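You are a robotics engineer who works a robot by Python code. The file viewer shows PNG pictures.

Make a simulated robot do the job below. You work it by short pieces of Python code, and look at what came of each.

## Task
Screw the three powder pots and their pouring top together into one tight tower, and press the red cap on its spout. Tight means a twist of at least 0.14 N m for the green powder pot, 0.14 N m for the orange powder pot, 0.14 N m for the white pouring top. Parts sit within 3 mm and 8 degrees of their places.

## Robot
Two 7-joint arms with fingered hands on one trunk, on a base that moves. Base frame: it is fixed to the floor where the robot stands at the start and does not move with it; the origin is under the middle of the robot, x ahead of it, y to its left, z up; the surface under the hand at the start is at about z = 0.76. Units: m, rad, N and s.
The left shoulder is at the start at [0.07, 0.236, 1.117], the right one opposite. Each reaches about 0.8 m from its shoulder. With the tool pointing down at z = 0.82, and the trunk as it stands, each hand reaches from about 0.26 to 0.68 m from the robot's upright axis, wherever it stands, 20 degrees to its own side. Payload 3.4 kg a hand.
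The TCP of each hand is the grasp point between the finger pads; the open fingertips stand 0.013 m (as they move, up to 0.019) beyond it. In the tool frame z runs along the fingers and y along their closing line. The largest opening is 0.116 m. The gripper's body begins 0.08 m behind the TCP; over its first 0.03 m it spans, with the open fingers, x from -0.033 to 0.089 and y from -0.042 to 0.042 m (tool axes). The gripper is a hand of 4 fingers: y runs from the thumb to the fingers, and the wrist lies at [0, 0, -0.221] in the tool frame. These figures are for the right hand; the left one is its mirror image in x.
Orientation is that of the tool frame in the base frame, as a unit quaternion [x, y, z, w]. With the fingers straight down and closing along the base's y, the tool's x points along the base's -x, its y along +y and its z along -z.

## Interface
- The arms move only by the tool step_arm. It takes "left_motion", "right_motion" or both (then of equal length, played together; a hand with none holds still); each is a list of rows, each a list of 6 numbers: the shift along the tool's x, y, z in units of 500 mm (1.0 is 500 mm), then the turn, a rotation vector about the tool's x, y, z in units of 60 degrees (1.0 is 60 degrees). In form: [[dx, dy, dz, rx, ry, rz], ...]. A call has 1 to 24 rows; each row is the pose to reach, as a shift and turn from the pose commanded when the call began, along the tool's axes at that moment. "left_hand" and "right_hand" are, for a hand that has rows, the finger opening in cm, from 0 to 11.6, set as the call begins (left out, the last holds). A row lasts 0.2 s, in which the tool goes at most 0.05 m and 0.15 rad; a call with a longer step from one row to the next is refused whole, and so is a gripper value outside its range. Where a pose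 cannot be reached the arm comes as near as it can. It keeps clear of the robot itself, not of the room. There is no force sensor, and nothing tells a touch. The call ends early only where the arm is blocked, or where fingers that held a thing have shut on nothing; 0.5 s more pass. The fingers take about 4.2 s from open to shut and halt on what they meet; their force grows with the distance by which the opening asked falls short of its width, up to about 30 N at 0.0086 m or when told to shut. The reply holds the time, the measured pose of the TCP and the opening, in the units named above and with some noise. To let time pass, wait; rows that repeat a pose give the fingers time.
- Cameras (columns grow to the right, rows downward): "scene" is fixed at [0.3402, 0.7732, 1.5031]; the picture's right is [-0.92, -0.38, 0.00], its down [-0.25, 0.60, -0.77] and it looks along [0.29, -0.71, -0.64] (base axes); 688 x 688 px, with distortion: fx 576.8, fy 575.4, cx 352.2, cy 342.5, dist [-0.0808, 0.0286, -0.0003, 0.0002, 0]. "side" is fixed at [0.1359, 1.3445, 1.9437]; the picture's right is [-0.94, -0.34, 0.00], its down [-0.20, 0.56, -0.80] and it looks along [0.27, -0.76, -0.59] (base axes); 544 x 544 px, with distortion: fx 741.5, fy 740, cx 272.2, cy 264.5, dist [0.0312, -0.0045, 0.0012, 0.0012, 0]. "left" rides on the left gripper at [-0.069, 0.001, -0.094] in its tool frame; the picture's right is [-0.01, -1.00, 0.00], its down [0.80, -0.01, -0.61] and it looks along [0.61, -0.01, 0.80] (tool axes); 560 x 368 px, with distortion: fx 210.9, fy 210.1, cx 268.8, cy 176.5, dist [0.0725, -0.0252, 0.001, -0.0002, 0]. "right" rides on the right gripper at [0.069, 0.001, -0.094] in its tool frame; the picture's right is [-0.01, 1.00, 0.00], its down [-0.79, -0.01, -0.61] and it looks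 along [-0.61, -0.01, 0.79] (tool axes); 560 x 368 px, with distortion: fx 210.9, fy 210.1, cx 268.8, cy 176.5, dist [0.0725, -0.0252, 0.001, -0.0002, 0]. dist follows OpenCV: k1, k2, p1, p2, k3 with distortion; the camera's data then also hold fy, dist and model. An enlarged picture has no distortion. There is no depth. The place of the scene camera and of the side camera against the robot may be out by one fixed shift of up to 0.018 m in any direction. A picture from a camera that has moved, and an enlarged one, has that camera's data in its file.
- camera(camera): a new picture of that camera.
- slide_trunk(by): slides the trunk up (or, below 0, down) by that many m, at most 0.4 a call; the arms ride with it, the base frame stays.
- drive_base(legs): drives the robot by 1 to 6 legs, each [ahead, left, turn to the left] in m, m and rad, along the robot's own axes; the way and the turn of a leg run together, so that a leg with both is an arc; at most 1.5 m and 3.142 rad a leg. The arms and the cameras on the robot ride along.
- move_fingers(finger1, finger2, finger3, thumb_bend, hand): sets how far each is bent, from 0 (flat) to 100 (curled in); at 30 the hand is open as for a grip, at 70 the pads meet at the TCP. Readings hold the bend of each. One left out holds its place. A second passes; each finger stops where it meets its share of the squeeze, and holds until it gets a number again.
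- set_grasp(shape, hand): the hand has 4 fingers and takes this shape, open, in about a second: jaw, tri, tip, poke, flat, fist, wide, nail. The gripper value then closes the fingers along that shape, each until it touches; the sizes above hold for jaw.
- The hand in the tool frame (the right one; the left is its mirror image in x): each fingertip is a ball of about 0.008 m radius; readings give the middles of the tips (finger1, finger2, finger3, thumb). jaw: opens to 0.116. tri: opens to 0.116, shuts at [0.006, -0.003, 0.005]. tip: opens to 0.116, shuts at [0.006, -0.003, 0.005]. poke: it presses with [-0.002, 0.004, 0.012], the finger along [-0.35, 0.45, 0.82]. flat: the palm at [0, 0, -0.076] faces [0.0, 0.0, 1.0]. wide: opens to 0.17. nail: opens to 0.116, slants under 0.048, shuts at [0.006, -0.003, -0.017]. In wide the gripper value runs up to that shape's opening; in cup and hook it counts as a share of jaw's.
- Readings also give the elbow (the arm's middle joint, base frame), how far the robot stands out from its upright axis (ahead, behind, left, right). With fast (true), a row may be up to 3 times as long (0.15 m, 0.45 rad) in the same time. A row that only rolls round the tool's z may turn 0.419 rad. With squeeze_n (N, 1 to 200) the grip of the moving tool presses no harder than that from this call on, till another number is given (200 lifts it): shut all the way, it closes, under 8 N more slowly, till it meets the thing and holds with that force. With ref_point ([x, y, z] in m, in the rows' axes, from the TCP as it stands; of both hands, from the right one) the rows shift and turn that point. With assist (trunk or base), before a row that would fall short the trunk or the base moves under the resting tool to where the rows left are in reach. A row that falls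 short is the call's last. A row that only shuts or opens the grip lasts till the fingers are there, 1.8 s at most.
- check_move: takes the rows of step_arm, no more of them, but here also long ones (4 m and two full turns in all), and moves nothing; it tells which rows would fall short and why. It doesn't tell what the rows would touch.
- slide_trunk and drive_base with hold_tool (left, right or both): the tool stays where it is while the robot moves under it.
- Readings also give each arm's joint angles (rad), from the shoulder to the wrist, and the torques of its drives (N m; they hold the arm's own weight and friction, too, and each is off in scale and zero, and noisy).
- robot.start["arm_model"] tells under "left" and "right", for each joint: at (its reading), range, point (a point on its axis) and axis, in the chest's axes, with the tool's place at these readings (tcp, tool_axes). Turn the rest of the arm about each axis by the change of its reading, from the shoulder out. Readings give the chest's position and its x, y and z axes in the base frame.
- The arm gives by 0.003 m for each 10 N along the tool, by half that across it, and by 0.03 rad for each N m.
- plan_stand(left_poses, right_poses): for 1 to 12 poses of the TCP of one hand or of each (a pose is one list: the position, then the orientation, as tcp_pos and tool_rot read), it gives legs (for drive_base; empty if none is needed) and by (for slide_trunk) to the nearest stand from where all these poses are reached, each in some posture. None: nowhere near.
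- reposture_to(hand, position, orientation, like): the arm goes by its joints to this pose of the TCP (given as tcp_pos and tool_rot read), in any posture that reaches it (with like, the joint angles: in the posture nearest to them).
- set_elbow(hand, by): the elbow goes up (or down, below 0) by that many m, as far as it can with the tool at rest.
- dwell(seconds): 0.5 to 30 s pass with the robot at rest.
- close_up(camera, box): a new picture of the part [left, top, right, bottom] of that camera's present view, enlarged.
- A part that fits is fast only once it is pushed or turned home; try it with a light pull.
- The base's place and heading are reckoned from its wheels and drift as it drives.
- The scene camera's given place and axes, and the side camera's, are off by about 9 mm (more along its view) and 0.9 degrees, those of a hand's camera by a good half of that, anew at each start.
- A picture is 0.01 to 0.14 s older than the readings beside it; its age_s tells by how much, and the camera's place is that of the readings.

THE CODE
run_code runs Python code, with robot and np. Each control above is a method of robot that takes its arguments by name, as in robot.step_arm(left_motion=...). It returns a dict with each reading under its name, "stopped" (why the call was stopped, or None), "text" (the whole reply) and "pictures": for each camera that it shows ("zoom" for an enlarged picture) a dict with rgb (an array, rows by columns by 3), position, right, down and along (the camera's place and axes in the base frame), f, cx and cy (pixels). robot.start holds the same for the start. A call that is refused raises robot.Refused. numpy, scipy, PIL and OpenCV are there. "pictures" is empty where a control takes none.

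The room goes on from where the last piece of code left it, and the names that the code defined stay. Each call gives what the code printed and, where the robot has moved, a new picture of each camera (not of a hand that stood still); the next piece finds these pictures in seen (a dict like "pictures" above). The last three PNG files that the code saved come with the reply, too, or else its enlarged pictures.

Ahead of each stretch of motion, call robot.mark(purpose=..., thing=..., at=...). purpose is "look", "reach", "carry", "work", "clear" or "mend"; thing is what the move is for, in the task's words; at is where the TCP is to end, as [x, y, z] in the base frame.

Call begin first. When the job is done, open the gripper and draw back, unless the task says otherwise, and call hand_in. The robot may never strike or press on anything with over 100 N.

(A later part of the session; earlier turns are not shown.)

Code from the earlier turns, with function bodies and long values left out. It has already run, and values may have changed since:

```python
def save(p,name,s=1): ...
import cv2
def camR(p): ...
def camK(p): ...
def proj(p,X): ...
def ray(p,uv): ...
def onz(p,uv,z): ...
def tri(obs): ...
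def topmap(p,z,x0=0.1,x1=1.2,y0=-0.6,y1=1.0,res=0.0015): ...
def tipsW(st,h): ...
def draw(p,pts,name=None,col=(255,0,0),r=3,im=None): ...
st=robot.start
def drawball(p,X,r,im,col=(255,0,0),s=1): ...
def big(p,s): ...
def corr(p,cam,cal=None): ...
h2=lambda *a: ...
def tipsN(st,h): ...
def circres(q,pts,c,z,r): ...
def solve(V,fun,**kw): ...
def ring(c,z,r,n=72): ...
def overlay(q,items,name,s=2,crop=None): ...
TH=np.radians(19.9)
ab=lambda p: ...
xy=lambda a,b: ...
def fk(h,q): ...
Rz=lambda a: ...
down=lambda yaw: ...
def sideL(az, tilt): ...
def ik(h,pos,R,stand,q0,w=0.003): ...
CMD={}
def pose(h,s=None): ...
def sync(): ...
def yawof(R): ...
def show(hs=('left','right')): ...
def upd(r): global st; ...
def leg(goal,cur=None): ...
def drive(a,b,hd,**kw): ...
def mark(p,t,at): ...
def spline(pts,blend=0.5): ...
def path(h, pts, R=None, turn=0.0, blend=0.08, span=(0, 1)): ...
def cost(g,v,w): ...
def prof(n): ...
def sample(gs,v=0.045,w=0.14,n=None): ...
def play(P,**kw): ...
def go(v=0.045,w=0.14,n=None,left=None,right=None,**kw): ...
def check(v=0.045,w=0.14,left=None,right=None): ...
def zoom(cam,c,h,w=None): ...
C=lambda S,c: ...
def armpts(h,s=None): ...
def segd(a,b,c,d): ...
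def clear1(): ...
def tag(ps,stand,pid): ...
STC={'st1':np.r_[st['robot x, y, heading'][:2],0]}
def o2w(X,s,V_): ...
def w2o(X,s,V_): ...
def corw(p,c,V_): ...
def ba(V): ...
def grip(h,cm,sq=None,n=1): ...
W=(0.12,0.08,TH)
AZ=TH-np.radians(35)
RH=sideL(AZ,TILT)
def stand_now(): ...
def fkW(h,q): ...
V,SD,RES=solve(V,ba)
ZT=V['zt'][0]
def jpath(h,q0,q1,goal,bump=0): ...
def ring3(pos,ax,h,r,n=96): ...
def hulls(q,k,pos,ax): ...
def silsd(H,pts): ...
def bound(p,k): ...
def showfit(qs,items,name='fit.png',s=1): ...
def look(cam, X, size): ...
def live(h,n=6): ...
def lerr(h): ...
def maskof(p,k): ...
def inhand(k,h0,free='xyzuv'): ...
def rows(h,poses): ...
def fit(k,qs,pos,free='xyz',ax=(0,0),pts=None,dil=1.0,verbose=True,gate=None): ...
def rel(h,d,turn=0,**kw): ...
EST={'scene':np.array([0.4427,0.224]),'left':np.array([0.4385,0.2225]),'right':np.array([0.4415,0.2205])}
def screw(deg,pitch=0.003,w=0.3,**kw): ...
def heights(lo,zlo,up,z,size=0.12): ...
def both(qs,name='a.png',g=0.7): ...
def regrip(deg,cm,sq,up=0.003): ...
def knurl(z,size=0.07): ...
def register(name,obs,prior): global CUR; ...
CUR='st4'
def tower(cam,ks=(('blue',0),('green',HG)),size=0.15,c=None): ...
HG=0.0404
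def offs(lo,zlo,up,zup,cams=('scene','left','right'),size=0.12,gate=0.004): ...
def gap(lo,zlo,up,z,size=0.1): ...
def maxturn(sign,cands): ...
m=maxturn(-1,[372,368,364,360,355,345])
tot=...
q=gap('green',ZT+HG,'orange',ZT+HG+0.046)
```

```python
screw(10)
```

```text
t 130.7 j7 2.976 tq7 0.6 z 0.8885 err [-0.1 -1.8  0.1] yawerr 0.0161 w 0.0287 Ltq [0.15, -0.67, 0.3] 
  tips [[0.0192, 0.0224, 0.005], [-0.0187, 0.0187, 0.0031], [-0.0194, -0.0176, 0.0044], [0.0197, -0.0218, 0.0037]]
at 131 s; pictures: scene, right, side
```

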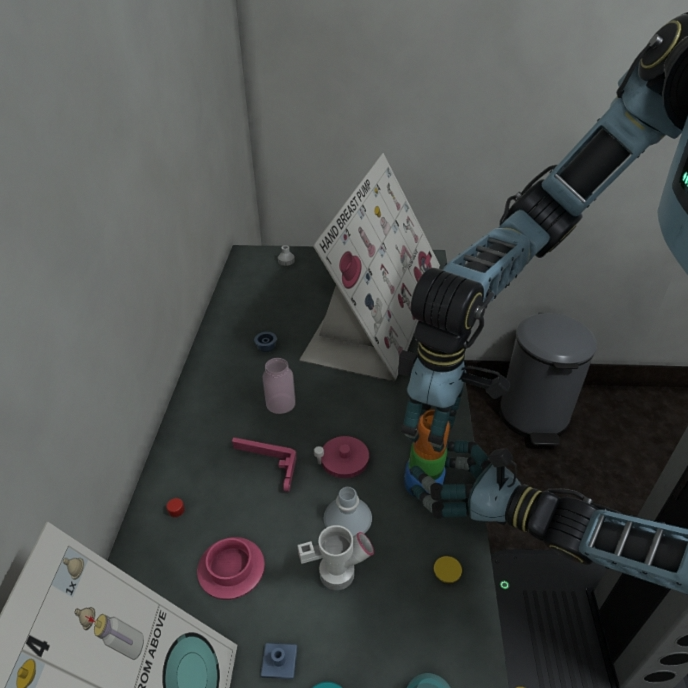

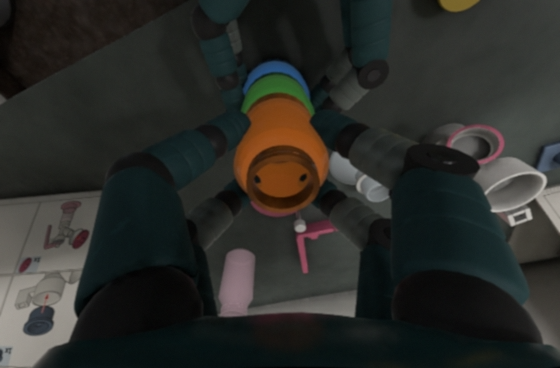

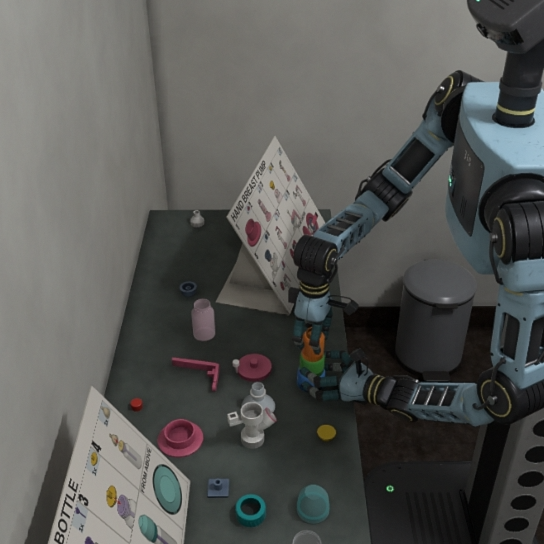

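```python
H2c=CMD['left'][0].copy();TW2=CMD['right'][0][:2].copy();TW2m=TW2+[-0.0004,-0.0017];print(H2c,TW2,np.degrees(yawof(CMD['right'][1])-TH))
upL=np.r_[xy(0.39,0.19),1.015];upR=np.r_[xy(0.60,-0.16),1.10]
gl=path('left',[H2c-0.085*RH[:,2],upL],blend=0.05)
gr=path('right',[np.r_[TW2,1.0],upR],turn=np.radians(118),span=(0.05,1),blend=0.06)
check(left=gl,right=gr)
mark('clear','orange powder pot',upR)
play({h:[CMD[h]] for h in CMD},right_hand=5.4,left_hand=11.6);show()
assert st['right_gripper_width']>0.05 and max(st['left_bend'])<40
go(left=gl,right=gr);show()
assert not st['stopped'] and st['left_tcp_pos'][2]>1.0 and st['right_tcp_pos'][2]>1.09
mark('reach','white pouring top',np.r_[V['white'],0.776])
drive(0.29,-0.283,TH);show()
```

```text
[0.436  0.2251 0.8053] [0.4448 0.2266] -22.428885361876112
17 rows: every row is in reach
left fingertips at the last pose, as now bent (base frame): [[0.317, 0.34, 1.033], [0.311, 0.345, 0.995], [0.295, 0.28, 0.995], [0.3, 0.281, 1.033]]
right fingertips at the last pose, as now bent (base frame): [[0.606, 0.025, 1.095], [0.593, 0.06, 1.096], [0.626, 0.076, 1.096], [0.646, 0.044, 1.096]]
t 132.0 stopped None base [0.0894, 0.1182, 0.347] chest [0.0912, 0.117, 1.3297]
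left [0.436  0.2248 0.8063] err [-0.  -0.3  1. ] roterr [-0.0002 -0.0002  0.0015] w 0.1159 [30.0, 30.0, 30.0, 25.0] 
   q [-0.103, 0.269, -0.991, 1.162, -2.419, -0.606, -2.065] tq [2.63, -1.93, 0.84, 4.87, -0.33, -0.82, 0.17] elbow [0.0444, 0.4047, 1.0572]
right [0.4445 0.2248 0.889 ] err [-0.3 -1.8  0.6] roterr [0.002  0.002  0.0021] w 0.0544 [51.0, 52.0, 51.0, 51.0] 
   q [0.443, 0.222, -1.012, 1.676, -2.644, 1.719, 2.99] tq [7.68, -4.28, 2.99, 4.46, 0.12, -0.07, -0.01] elbow [0.3712, -0.0745, 1.0914]
t 136.0 stopped None base [0.0894, 0.1182, 0.347] chest [0.0916, 0.1162, 1.3279]
left [0.301  0.3108 1.0142] err [-1.  -0.6 -0.8] roterr [0.0013 0.0009 0.0001] w 0.1159 [30.0, 29.0, 30.0, 25.0] 
   q [-0.976, 0.967, -0.456, 2.353, -2.096, -0.476, -2.435] tq [-0.88, 1.76, 0.52, 5.51, -0.5, -0.69, 0.25] elbow [-0.1163, 0.5254, 1.2136]
right [0.6164 0.0503 1.0993] err [-2.2 -3.5 -0.7] roterr [ 0.0012 -0.0055  0.0046] w 0.0541 [51.0, 51.0, 51.0, 51.0] 
   q [1.159, 0.918, -1.082, 1.813, -1.782, 1.773, 0.714] tq [9.81, 1.42, 6.29, 0.28, 0.11, -0.14, -0.05] elbow [0.4694, -0.2119, 1.265]
leg [0.16576366590509933, -0.3636855656708149, 0.0003205211468715885]
t 138.6 stopped None base [0.3733, -0.165, 0.348] chest [0.3726, -0.1663, 1.328]
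left [0.5817 0.0275 1.0136] err [0. 0. 0.] roterr [0. 0. 0.] w 0.1159 [30.0, 29.0, 30.0, 25.0] 
   q [-0.976, 0.965, -0.459, 2.353, -2.1, -0.48, -2.433] tq [-0.87, 1.57, 1.02, 6.12, -0.39, -0.53, 0.16] elbow [0.1662, 0.2401, 1.2133]
right [ 0.9004 -0.2306  1.1003] err [0. 0. 0.] roterr [0. 0. 0.] w 0.0541 [51.0, 51.0, 51.0, 51.0] 
   q [1.157, 0.918, -1.08, 1.81, -1.78, 1.773, 0.714] tq [10.09, 0.49, 5.52, 0.67, -0.01, -0.08, -0.05] elbow [0.7557, -0.4927, 1.2651]
at 139 s; pictures: scene, right, left, side
```

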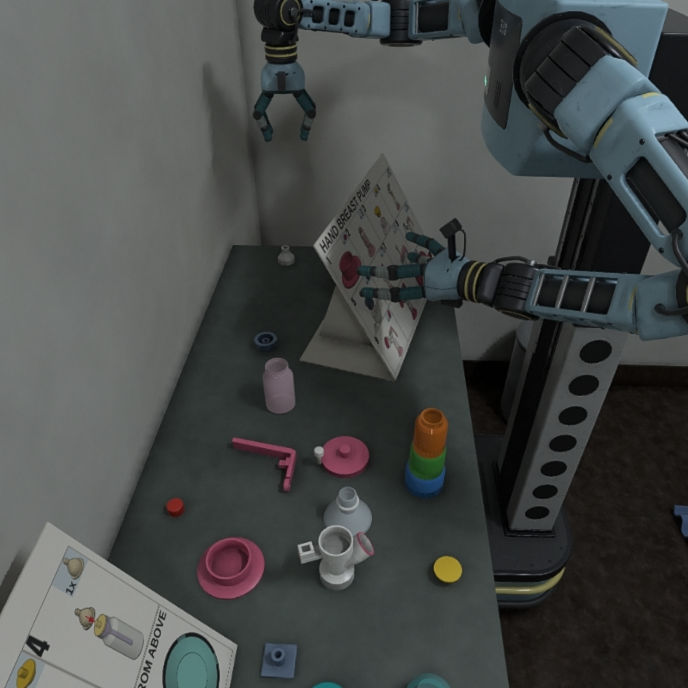

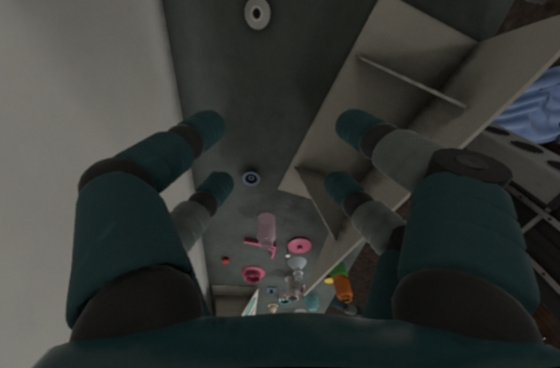

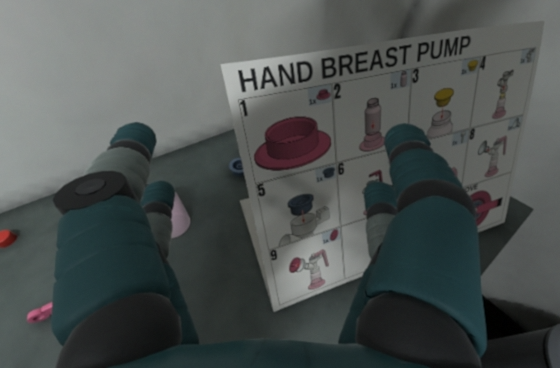

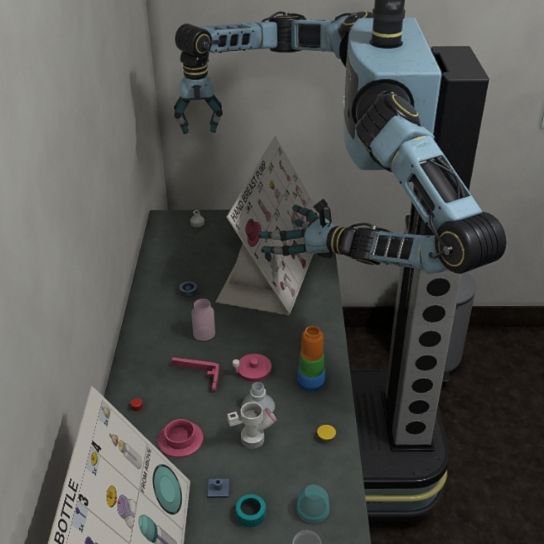

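```python
_mask=maskof
def maskof(p,k):
    if k!='white': return _mask(p,k)
    hsv=cv2.cvtColor(cv2.GaussianBlur(p['rgb'].astype(np.float32)/255,(0,0),0.8),cv2.COLOR_RGB2HSV)
    return (hsv[...,2]>WTH)&(hsv[...,1]<0.25)
def otsu(q): return cv2.threshold(q['rgb'].max(2).astype('uint8'),0,255,cv2.THRESH_OTSU)[0]/255
V['w_top']=np.r_[V['white'],V['w_rim'][1]]
S=seen
register('st5',[('right',S['right'],(257,14),'w_top',1),('right',S['right'],(251,178.5),'ring',1),('right',S['right'],(279,188),'T_s1back',1),('right',S['right'],(301,246.5),'knob',1)],V['st1'])
Wh=w2o(np.r_[V['white'],ZT],CUR,V);print(Wh)
q=look('right',Wh+[0,0,0.02],0.07);WTH=otsu(q);print(WTH);yw=fit('white',[q],Wh,'xy',gate=0.01)
tn=(TH+np.pi-yawof(CMD['right'][1]))%(2*np.pi);print(np.degrees(tn))
c=(yw[:2]+Wh[:2])/2
assert np.linalg.norm(yw[:2]-Wh[:2])<0.01
check(right=path('right',[np.r_[c,0.88],np.r_[c,0.772]],R=down(TH+np.pi),turn=tn))
go(right=path('right',[np.r_[c,0.88],np.r_[c,0.81]],R=down(TH+np.pi),turn=tn,span=(0,0.85)),v=0.035);show(['right']);clear1()
q=look('right',Wh+[0,0,0.02],0.06);WTH=otsu(q);yw=fit('white',[q],np.r_[c,ZT],'xy',gate=0.008);fit('white',[q],yw[:3],'xyz',gate=0.003);print(live('right',1)[0])
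showfit([q],[('white',yw)],s=2)
```

```text
st5 [-0.0055  0.0027 -0.0022] [0.0011 0.0022 0.0042] [array([-0.9,  0.3, -0.7]), array([ 0.1, -0.8]), array([1. , 0.1]), array([-0.8,  0.7]), array([-0.1,  3.1])]
[ 0.949  -0.2761  0.7609]
0.24705882352941178
white fit [ 0.9497 -0.2754  0.7609  0.      0.    ] dil [-0.1036] inl 1.0 401
84.32384421537694
13 rows: every row is in reach
right fingertips at the last pose, as now bent (base frame): [[0.978, -0.303, 0.766], [0.943, -0.316, 0.767], [0.919, -0.251, 0.766], [0.955, -0.238, 0.767]]
t 142.0 stopped None base [0.3733, -0.165, 0.348] chest [0.3725, -0.1676, 1.328]
right [ 0.949  -0.2775  0.8094] err [-0.3 -1.8 -0.6] roterr [-0.0036 -0.0027  0.0024] w 0.0541 [51.0, 51.0, 51.0, 51.0] 
   q [0.86, 0.661, -1.361, 1.044, -1.951, 1.094, -1.154] tq [10.26, 1.58, 4.66, 0.99, 0.09, -0.2, -0.04] elbow [0.7387, -0.4403, 1.1791]
to sheet edge: upper 0.16692752687212675 elbow 0.16692752687212675 fore 0.12440527950661535
white fit [ 0.9484 -0.2747  0.7609  0.      0.    ] dil [0.5044] inl 0.73 728
white fit [ 0.9487 -0.2746  0.7615  0.      0.    ] dil [-0.0179] inl 0.85 628
[ 0.95   -0.2765  0.8106]
at 142 s; pictures: scene, right, side, fit.png
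```

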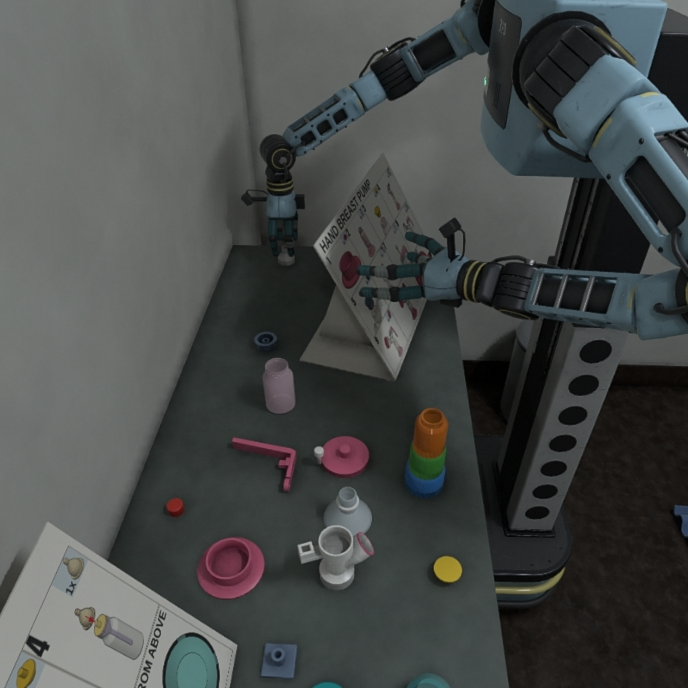

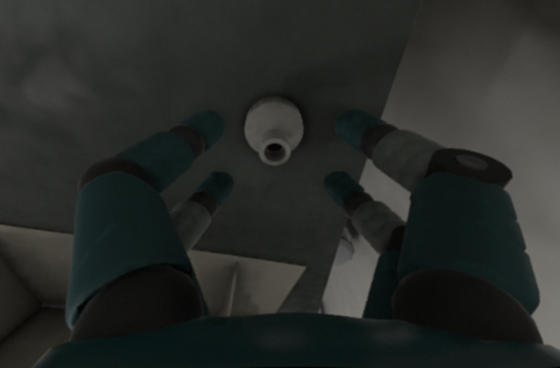

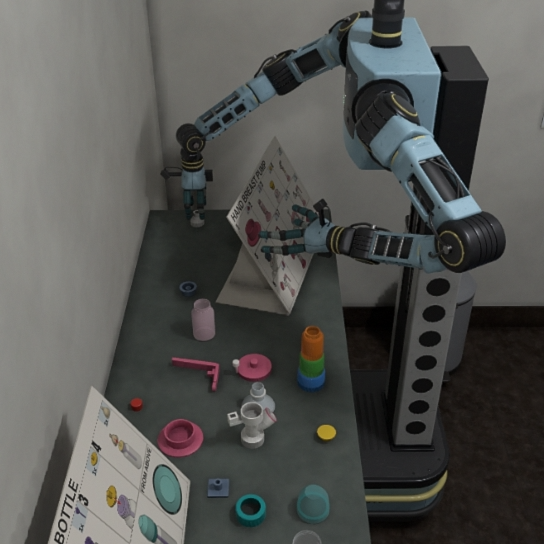

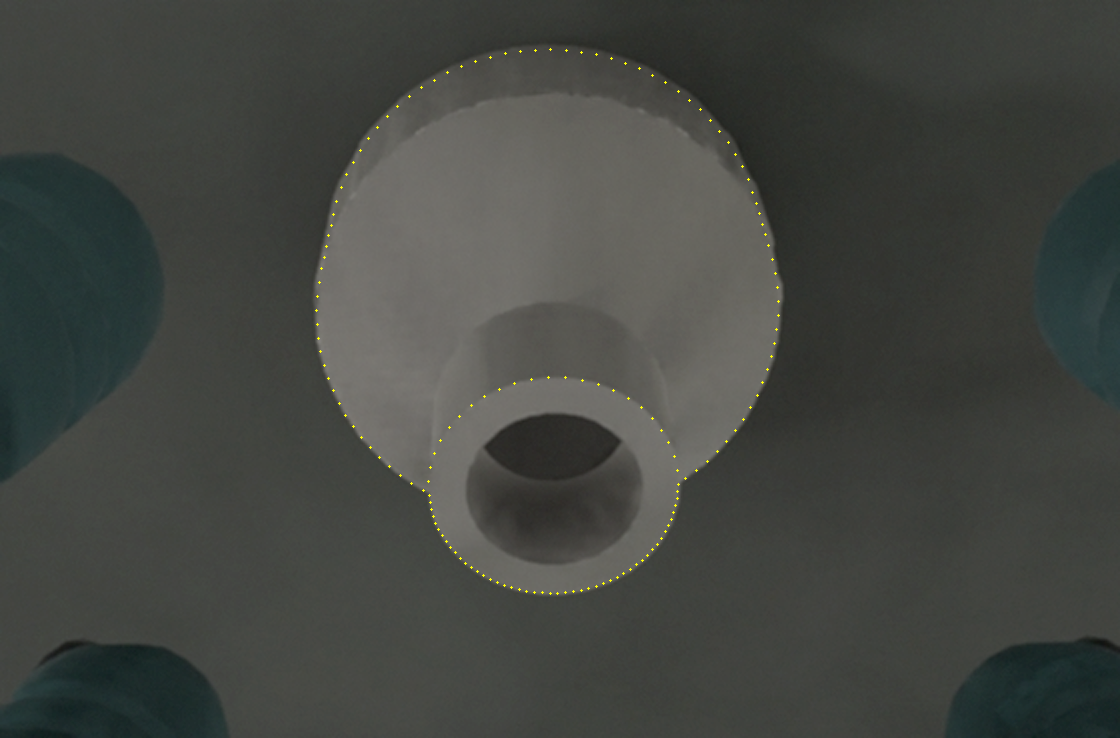

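```python
p=CMD['right'][0]+[-0.0012,0.0017,0]
go(right=path('right',[p-[0,0,0.012],p-[0,0,0.0365]]),v=0.012,right_hand=5.0);show(['right']);clear1()
assert not st['stopped']
grip('right',0,12);show(['right']);print(st['right_fingertips'])
def inhand(k,h0,free='xyz',size=0.06):
    global WTH
    p,R=live('right',1);q=look('right',p,size);WTH=otsu(q);y=fit(k,[q],p-[0,0,h0],free,gate=0.003)
    print(' in hand',R.T@(y[:3]-p),'axis',R.T@np.array([y[3],y[4],1]));return q,y
inhand('white',0.013);q,y=inhand('white',0.013,'xyzuv')
showfit([look('scene',Wh+[0,0,.02],0.1)],[],'a.png');showfit([q],[('white',y)])
```

```text
t 143.3 stopped None base [0.3733, -0.165, 0.348] chest [0.3723, -0.1673, 1.328]
right [ 0.9468 -0.2748  0.7732] err [-1.3 -0.8 -0.3] roterr [-0.0016 -0.0023  0.0024] w 0.0505 [53.0, 53.0, 53.0, 52.0] 
   q [0.826, 0.55, -1.365, 0.848, -1.939, 1.014, -1.232] tq [9.98, 1.95, 3.48, 0.78, -0.01, -0.08, -0.02] elbow [0.7343, -0.4164, 1.163]
to sheet edge: upper 0.14591602879362256 elbow 0.14591602879362256 fore 0.10444253646795644
t 145.6 stopped None base [0.3734, -0.165, 0.348] chest [0.3724, -0.1674, 1.3279]
right [ 0.9471 -0.2753  0.773 ] err [-1.  -1.3 -0.5] roterr [-0.0032 -0.0046  0.0004] w 0.0199 [65.0, 65.0, 65.0, 64.0] 
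   q [0.826, 0.552, -1.365, 0.848, -1.941, 1.012, -1.23] tq [10.24, 0.93, 3.07, 0.74, 0.21, -0.01, -0.03] elbow [0.7343, -0.4164, 1.163]
[[0.0184, 0.0164, 0.0042], [-0.0191, 0.0158, 0.0036], [-0.0188, -0.0156, 0.0044], [0.0192, -0.0146, 0.0033]]
white fit [ 0.951  -0.2746  0.7636  0.      0.    ] dil [-1.3558] inl 0.74 167
 in hand [0.0005 0.0001 0.0109] axis [-0.0004  0.0035 -1.    ]
white fit [ 0.951  -0.2747  0.7624 -0.031  -0.0121] dil [0.079] inl 0.78 171
 in hand [0.0004 0.0002 0.0121] axis [-0.0337  0.0042 -1.    ]
at 146 s; pictures: scene, right, side, a.png, fit.png
```

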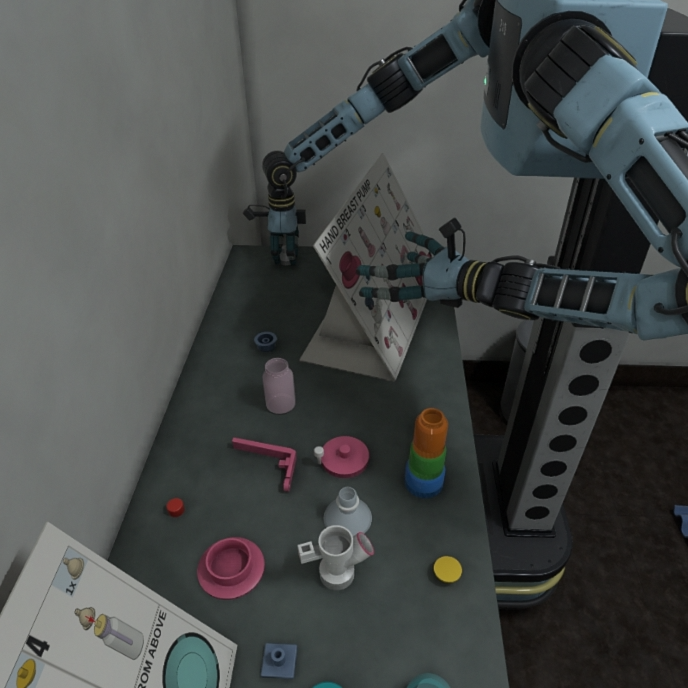

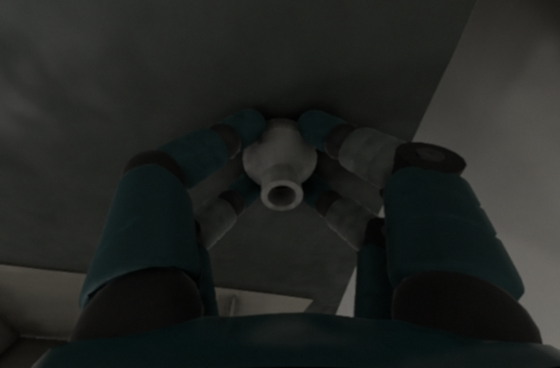

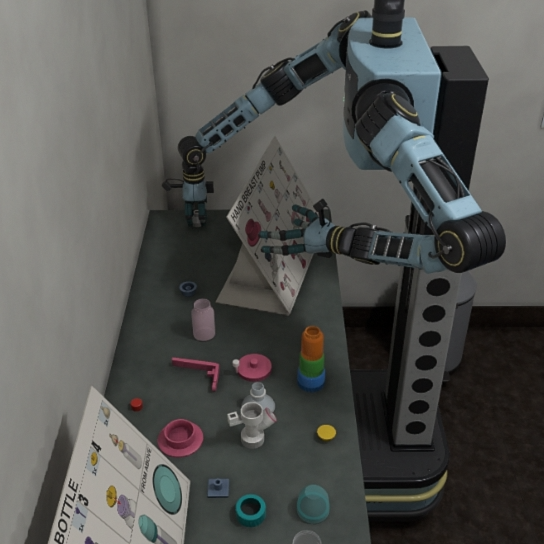

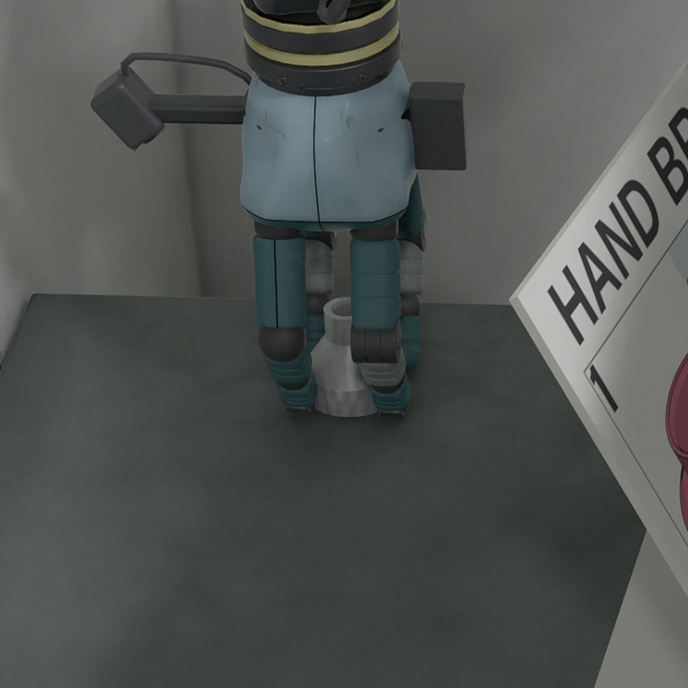

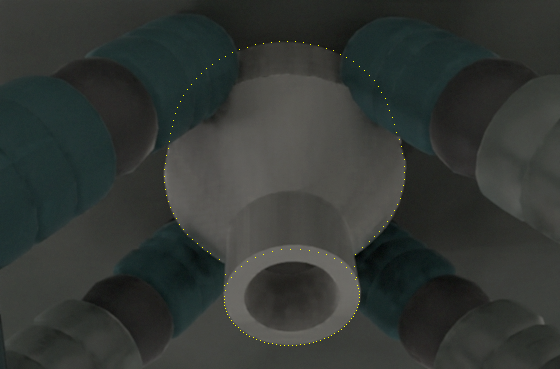

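```python
mark('carry','white pouring top',np.r_[TW2m,0.921])
rel('right',[0,0,0.03],v=0.015)
q,y=inhand('white',0.012);p,R=live('right',1);d=R.T@(y[:3]-p)
assert abs(d[2]-0.0112)<0.0015 and st['right_gripper_width']>0.017
p=CMD['right'][0]
gr=path('right',[np.r_[p[:2],1.03],np.r_[xy(0.755,-0.48),1.095]],turn=np.radians(80))
check(right=gr);go(right=gr);show(['right'])
q,y=inhand('white',0.012);p,R=live('right',1);d=R.T@(y[:3]-p)
assert not st['stopped'] and st['right_gripper_width']>0.017
drive(*W);show()
q,y=inhand('white',0.012);showfit([q],[('white',y)])
```

```text
white fit [ 0.952  -0.2736  0.7917  0.      0.    ] dil [-0.8114] inl 0.76 212
 in hand [0.0004 0.0002 0.0111] axis [ 0.0001  0.0025 -1.    ]
12 rows: every row is in reach
right fingertips at the last pose, as now bent (base frame): [[0.886, -0.174, 1.09], [0.892, -0.212, 1.091], [0.861, -0.217, 1.09], [0.855, -0.18, 1.09]]
t 149.9 stopped None base [0.3733, -0.165, 0.348] chest [0.3726, -0.1674, 1.328]
right [ 0.8732 -0.1964  1.0941] err [-0.1 -2.  -0.9] roterr [ 0.001   0.0043 -0.0015] w 0.0194 [65.0, 65.0, 65.0, 64.0] 
   q [1.29, 0.873, -1.269, 1.861, -1.719, 1.7, -2.009] tq [10.21, 0.02, 6.57, 0.34, 0.19, -0.13, -0.05] elbow [0.7613, -0.4824, 1.2811]
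white fit [ 0.8738 -0.1959  1.0828  0.      0.    ] dil [-0.1994] inl 0.52 111
 in hand [-0.0002  0.0004  0.0127] axis [ 0.001  -0.0032 -1.    ]
leg [-0.1747238678661669, 0.36227061551184564, -0.0006794788531284124]
t 153.2 stopped None base [0.0888, 0.1138, 0.346] chest [0.0905, 0.1141, 1.328]
left [0.3011 0.3086 1.0144] err [0. 0. 0.] roterr [0. 0. 0.] w 0.1159 [30.0, 29.0, 30.0, 25.0] 
   q [-0.974, 0.965, -0.457, 2.351, -2.098, -0.478, -2.433] tq [-1.95, 2.41, 0.91, 5.91, -0.46, -0.66, 0.18] elbow [-0.1167, 0.5208, 1.215]
right [0.5896 0.0833 1.0945] err [0. 0. 0.] roterr [0. 0. 0.] w 0.0196 [65.0, 65.0, 65.0, 64.0] 
   q [1.288, 0.873, -1.269, 1.861, -1.717, 1.7, -2.009] tq [10.49, 0.64, 6.53, 0.64, 0.16, -0.09, 0.02] elbow [0.4789, -0.2024, 1.2833]
white fit [0.5908 0.0838 1.0834 0.     0.    ] dil [-0.3687] inl 0.49 101
 in hand [-0.0002  0.0003  0.0127] axis [ 0.0007 -0.0048 -1.    ]
at 153 s; pictures: scene, right, left, side, fit.png
```

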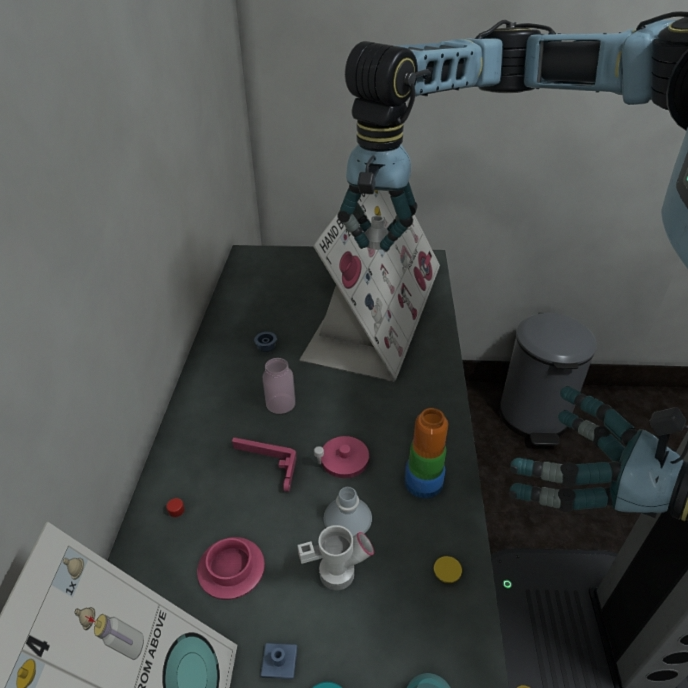

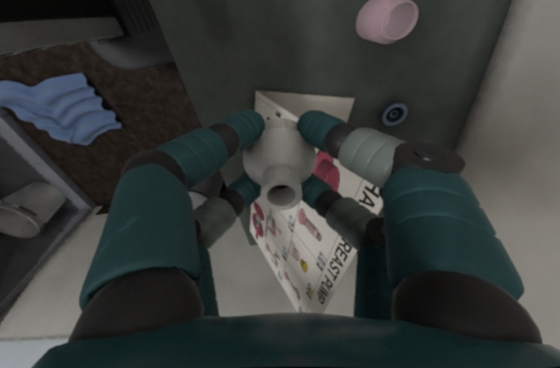

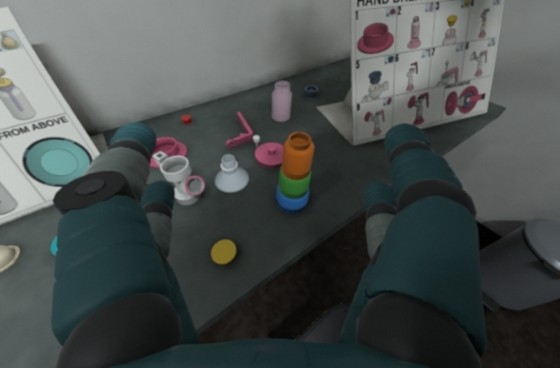

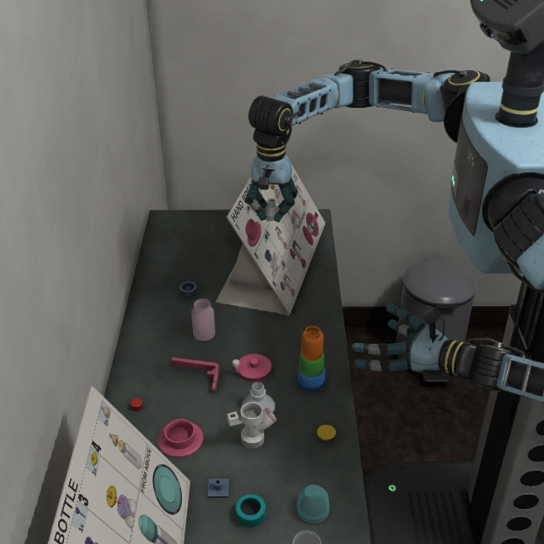

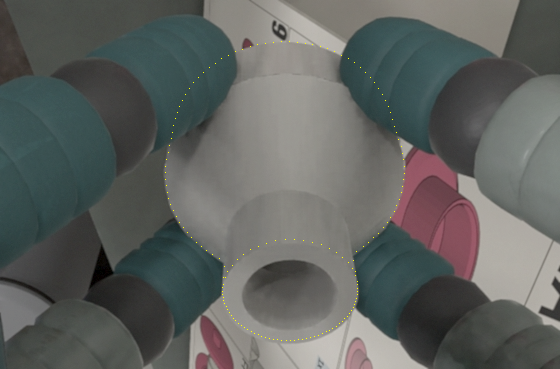

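```python
HO=0.0863
STC['st6']=np.r_[st['robot x, y, heading'][:2],0];V['st6']=V['st4'].copy();CUR='st6'
ks=(('blue',0),('green',HG),('orange',HO))
q,r=tower('scene',ks,0.2);TS=np.mean([x[:2] for x in r],0);fit('orange',[q],np.r_[r[0][:2],ZT+HO],'z',gate=0.004)
q,r=tower('left',ks,0.2);TL_=np.mean([x[:2] for x in r],0);print(TL_)
RH2=sideL(AZ,np.radians(8))
H3=np.r_[TL_,ZT+0.074+0.0188]-RH2@np.array([0,0,0.0045])
TW3=TL_+[0.002,0.0]
gl=path('left',[H3-0.10*RH2[:,2]+[0,0,0.01],H3],R=RH2,blend=0.06)
tn=(TH+np.radians(343)-yawof(CMD['right'][1]))%(2*np.pi);print(np.degrees(tn))
gr=path('right',[np.r_[TW3,0.985],np.r_[TW3,0.936]],R=down(TH+np.radians(343)),turn=tn,blend=0.04,span=(0,0.9))
check(left=gl,right=gr,v=0.03)
assert np.linalg.norm(TL_-[0.443,0.225])<0.012
go(left=gl,right=gr,v=0.03);show()
EST.update(scene=TS,left=TL_,right=TW3)
q,r=tower('left',ks[1:],0.15);print(tipsW(st,'left'))
```

```text
blue fit [0.4464 0.2224 0.7609 0.     0.    ] dil [-0.7394] inl 0.8 543
green fit [0.4464 0.222  0.8013 0.     0.    ] dil [-0.4431] inl 0.77 534
orange fit [0.4463 0.2225 0.8472 0.     0.    ] dil [-0.1938] inl 0.84 210
orange fit [0.4464 0.2224 0.847  0.     0.    ] dil [-0.2289] inl 0.81 210
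blue fit [0.4484 0.2258 0.7609 0.     0.    ] dil [0.4088] inl 0.83 246
green fit [0.4499 0.2252 0.8013 0.     0.    ] dil [-0.0007] inl 0.78 255
orange fit [0.4484 0.2256 0.8472 0.     0.    ] dil [-0.5033] inl 0.97 365
[0.4489 0.2256]
83.40657796651986
13 rows: every row is in reach
left fingertips at the last pose, as now bent (base frame): [[0.469, 0.288, 0.872], [0.463, 0.291, 0.835], [0.429, 0.162, 0.835], [0.434, 0.161, 0.871]]
right fingertips at the last pose, as now bent (base frame): [[0.431, 0.241, 0.932], [0.469, 0.243, 0.933], [0.47, 0.211, 0.932], [0.432, 0.21, 0.932]]
t 156.4 stopped None base [0.0888, 0.1139, 0.346] chest [0.0899, 0.1143, 1.3276]
left [0.4439 0.228  0.8541] err [-0.7  1.3 -0.2] roterr [ 0.0029 -0.      0.0002] w 0.1159 [30.0, 29.0, 30.0, 25.0] 
   q [-0.168, 0.347, -0.929, 1.412, -2.349, -0.496, -2.178] tq [2.01, -1.12, 1.2, 6.03, -0.29, -0.68, 0.07] elbow [0.0265, 0.4158, 1.0647]
right [0.4504 0.2252 0.9355] err [-0.5 -0.4 -0.5] roterr [-0.0019 -0.002  -0.0006] w 0.0189 [65.0, 65.0, 65.0, 64.0] 
   q [1.136, 0.375, -1.649, 1.759, -2.021, 1.424, -2.983] tq [9.75, -1.21, 6.03, 2.07, 0.06, -0.13, 0.03] elbow [0.4847, -0.0724, 1.2163]
green fit [0.4505 0.225  0.8013 0.     0.    ] dil [0.0019] inl 0.59 298
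orange fit [0.4456 0.2263 0.8472 0.     0.    ] dil [-2.8525] inl 0.63 609
[[0.4684 0.2895 0.8733]
 [0.462  0.2926 0.8347]
 [0.4297 0.1636 0.8347]
 [0.4338 0.1631 0.8714]]
at 156 s; pictures: scene, right, left, side, 322_zoom.png, 324_zoom.png, 328_zoom.png
```

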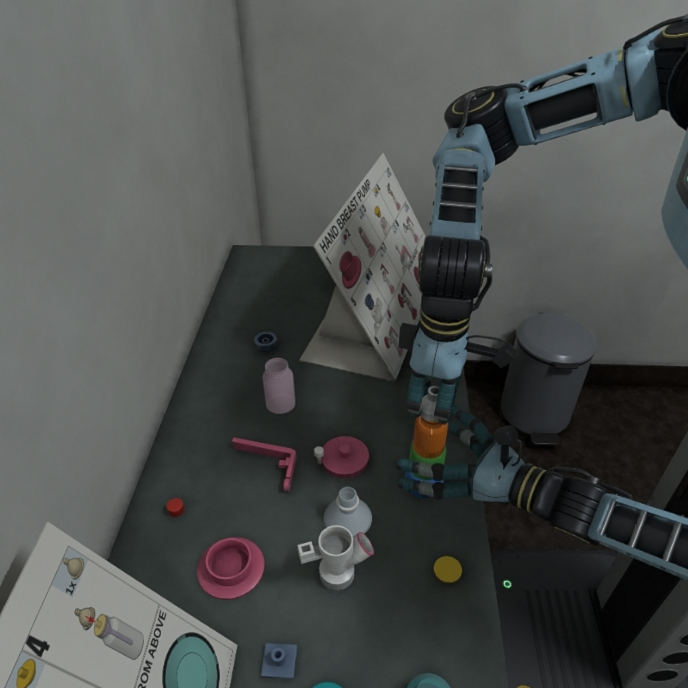

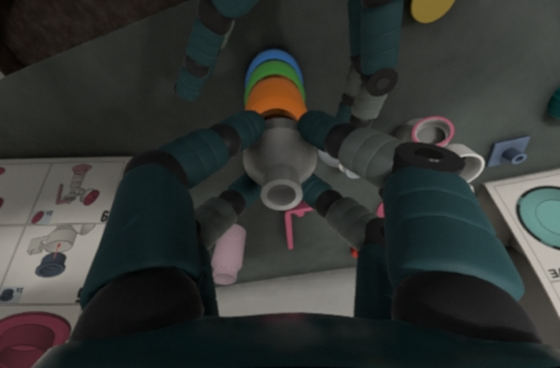

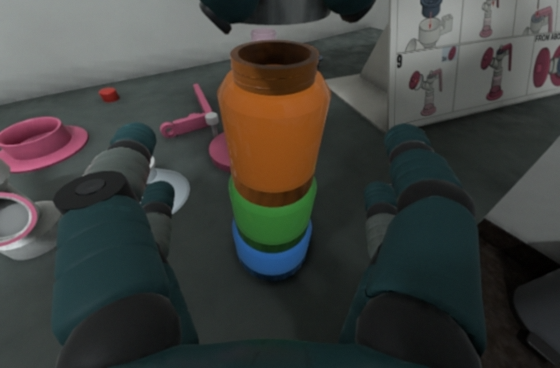

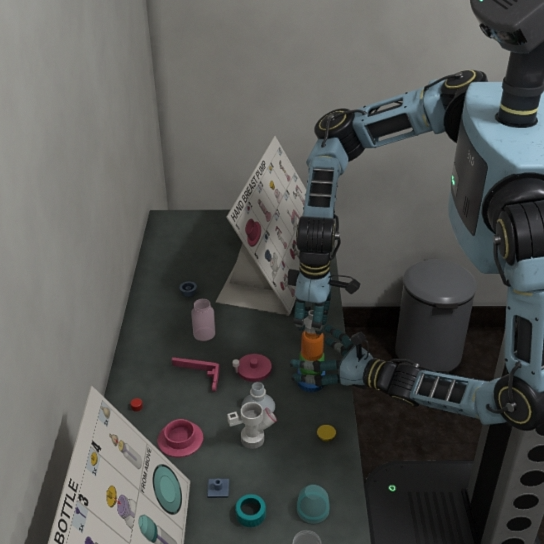

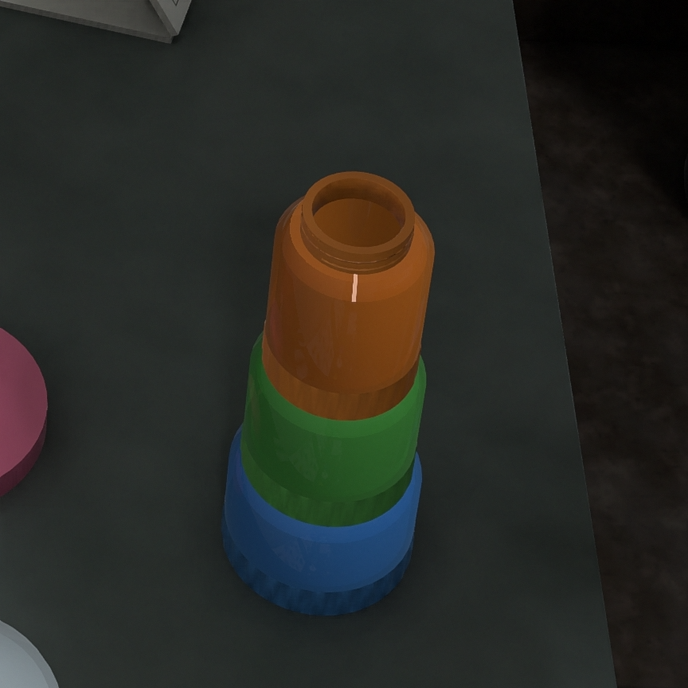

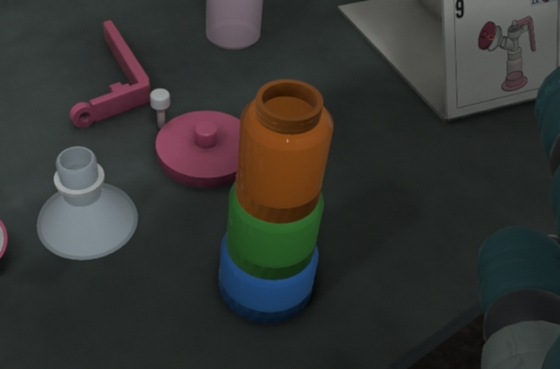

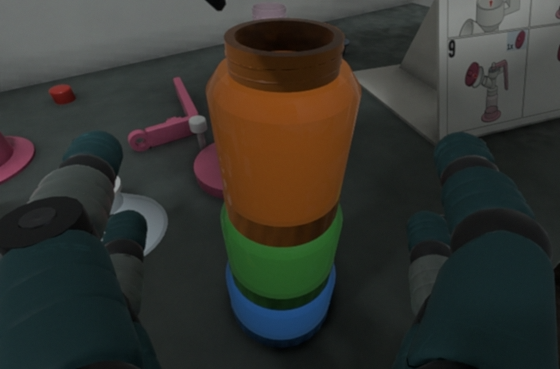

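```python
go(left=path('left',[CMD['left'][0]-0.0008*RH2[:,1]]),right=path('right',[CMD['right'][0]+[0.0,0.0,-0.007]]),n=13,left_hand=0,squeeze_n=14);show();print(st['left_fingertips'])
zn=ZT+HO+0.0643
qs=[look(c,np.r_[EST[c],zn],s) for c,s in(('scene',0.08),('left',0.055),('right',0.09))]
for q,c in zip(qs,('scene','left','right')):
    y=fit('orange',[q],np.r_[EST[c],ZT+HO],'xy',gate=0.005);EST[c]=y[:2]
print(live('right',1))
showfit(qs[:1],[],'a.png');showfit(qs[1:2],[],'b.png',2);showfit(qs[2:],[('orange',y)],'c.png',2)
```

```text
t 163.2 stopped None base [0.0888, 0.1139, 0.346] chest [0.09, 0.1142, 1.3276]
left [0.4443 0.2267 0.8529] err [-0.1  0.7 -1.4] roterr [ 0.0031 -0.0001  0.003 ] w 0.0435 [58.0, 56.0, 53.0, 55.0] 
   q [-0.169, 0.344, -0.927, 1.414, -2.347, -0.492, -2.183] tq [2.3, -0.78, 0.58, 5.56, -0.38, -0.63, 0.18] elbow [0.0211, 0.4157, 1.0636]
right [0.4489 0.2267 0.9284] err [-2.   1.1 -0.6] roterr [-0.0019 -0.002  -0.0006] w 0.0196 [65.0, 65.0, 65.0, 64.0] 
   q [1.127, 0.37, -1.658, 1.745, -2.032, 1.41, -2.985] tq [9.92, -2.44, 5.86, 1.7, 0.11, -0.12, 0.0] elbow [0.4785, -0.0732, 1.2114]
[[-0.0186, 0.0261, 0.0042], [0.0186, 0.0285, 0.0056], [0.0193, -0.0329, 0.004], [-0.0181, -0.0292, 0.0041]]
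orange fit [0.4459 0.2204 0.8472 0.     0.    ] dil [0.5798] inl 0.59 70
orange fit [0.4437 0.2246 0.8472 0.     0.    ] dil [-4.3304] inl 0.61 274
orange fit [0.4518 0.2227 0.8472 0.     0.    ] dil [0.9097] inl 0.78 255
(array([0.4519, 0.2258, 0.9304]), array([[-0.9987, -0.0509,  0.0043],
       [-0.0509,  0.9987,  0.0004],
       [-0.0043,  0.0001, -1.    ]]))
at 163 s; pictures: scene, right, left, side, a.png, b.png, c.png
```

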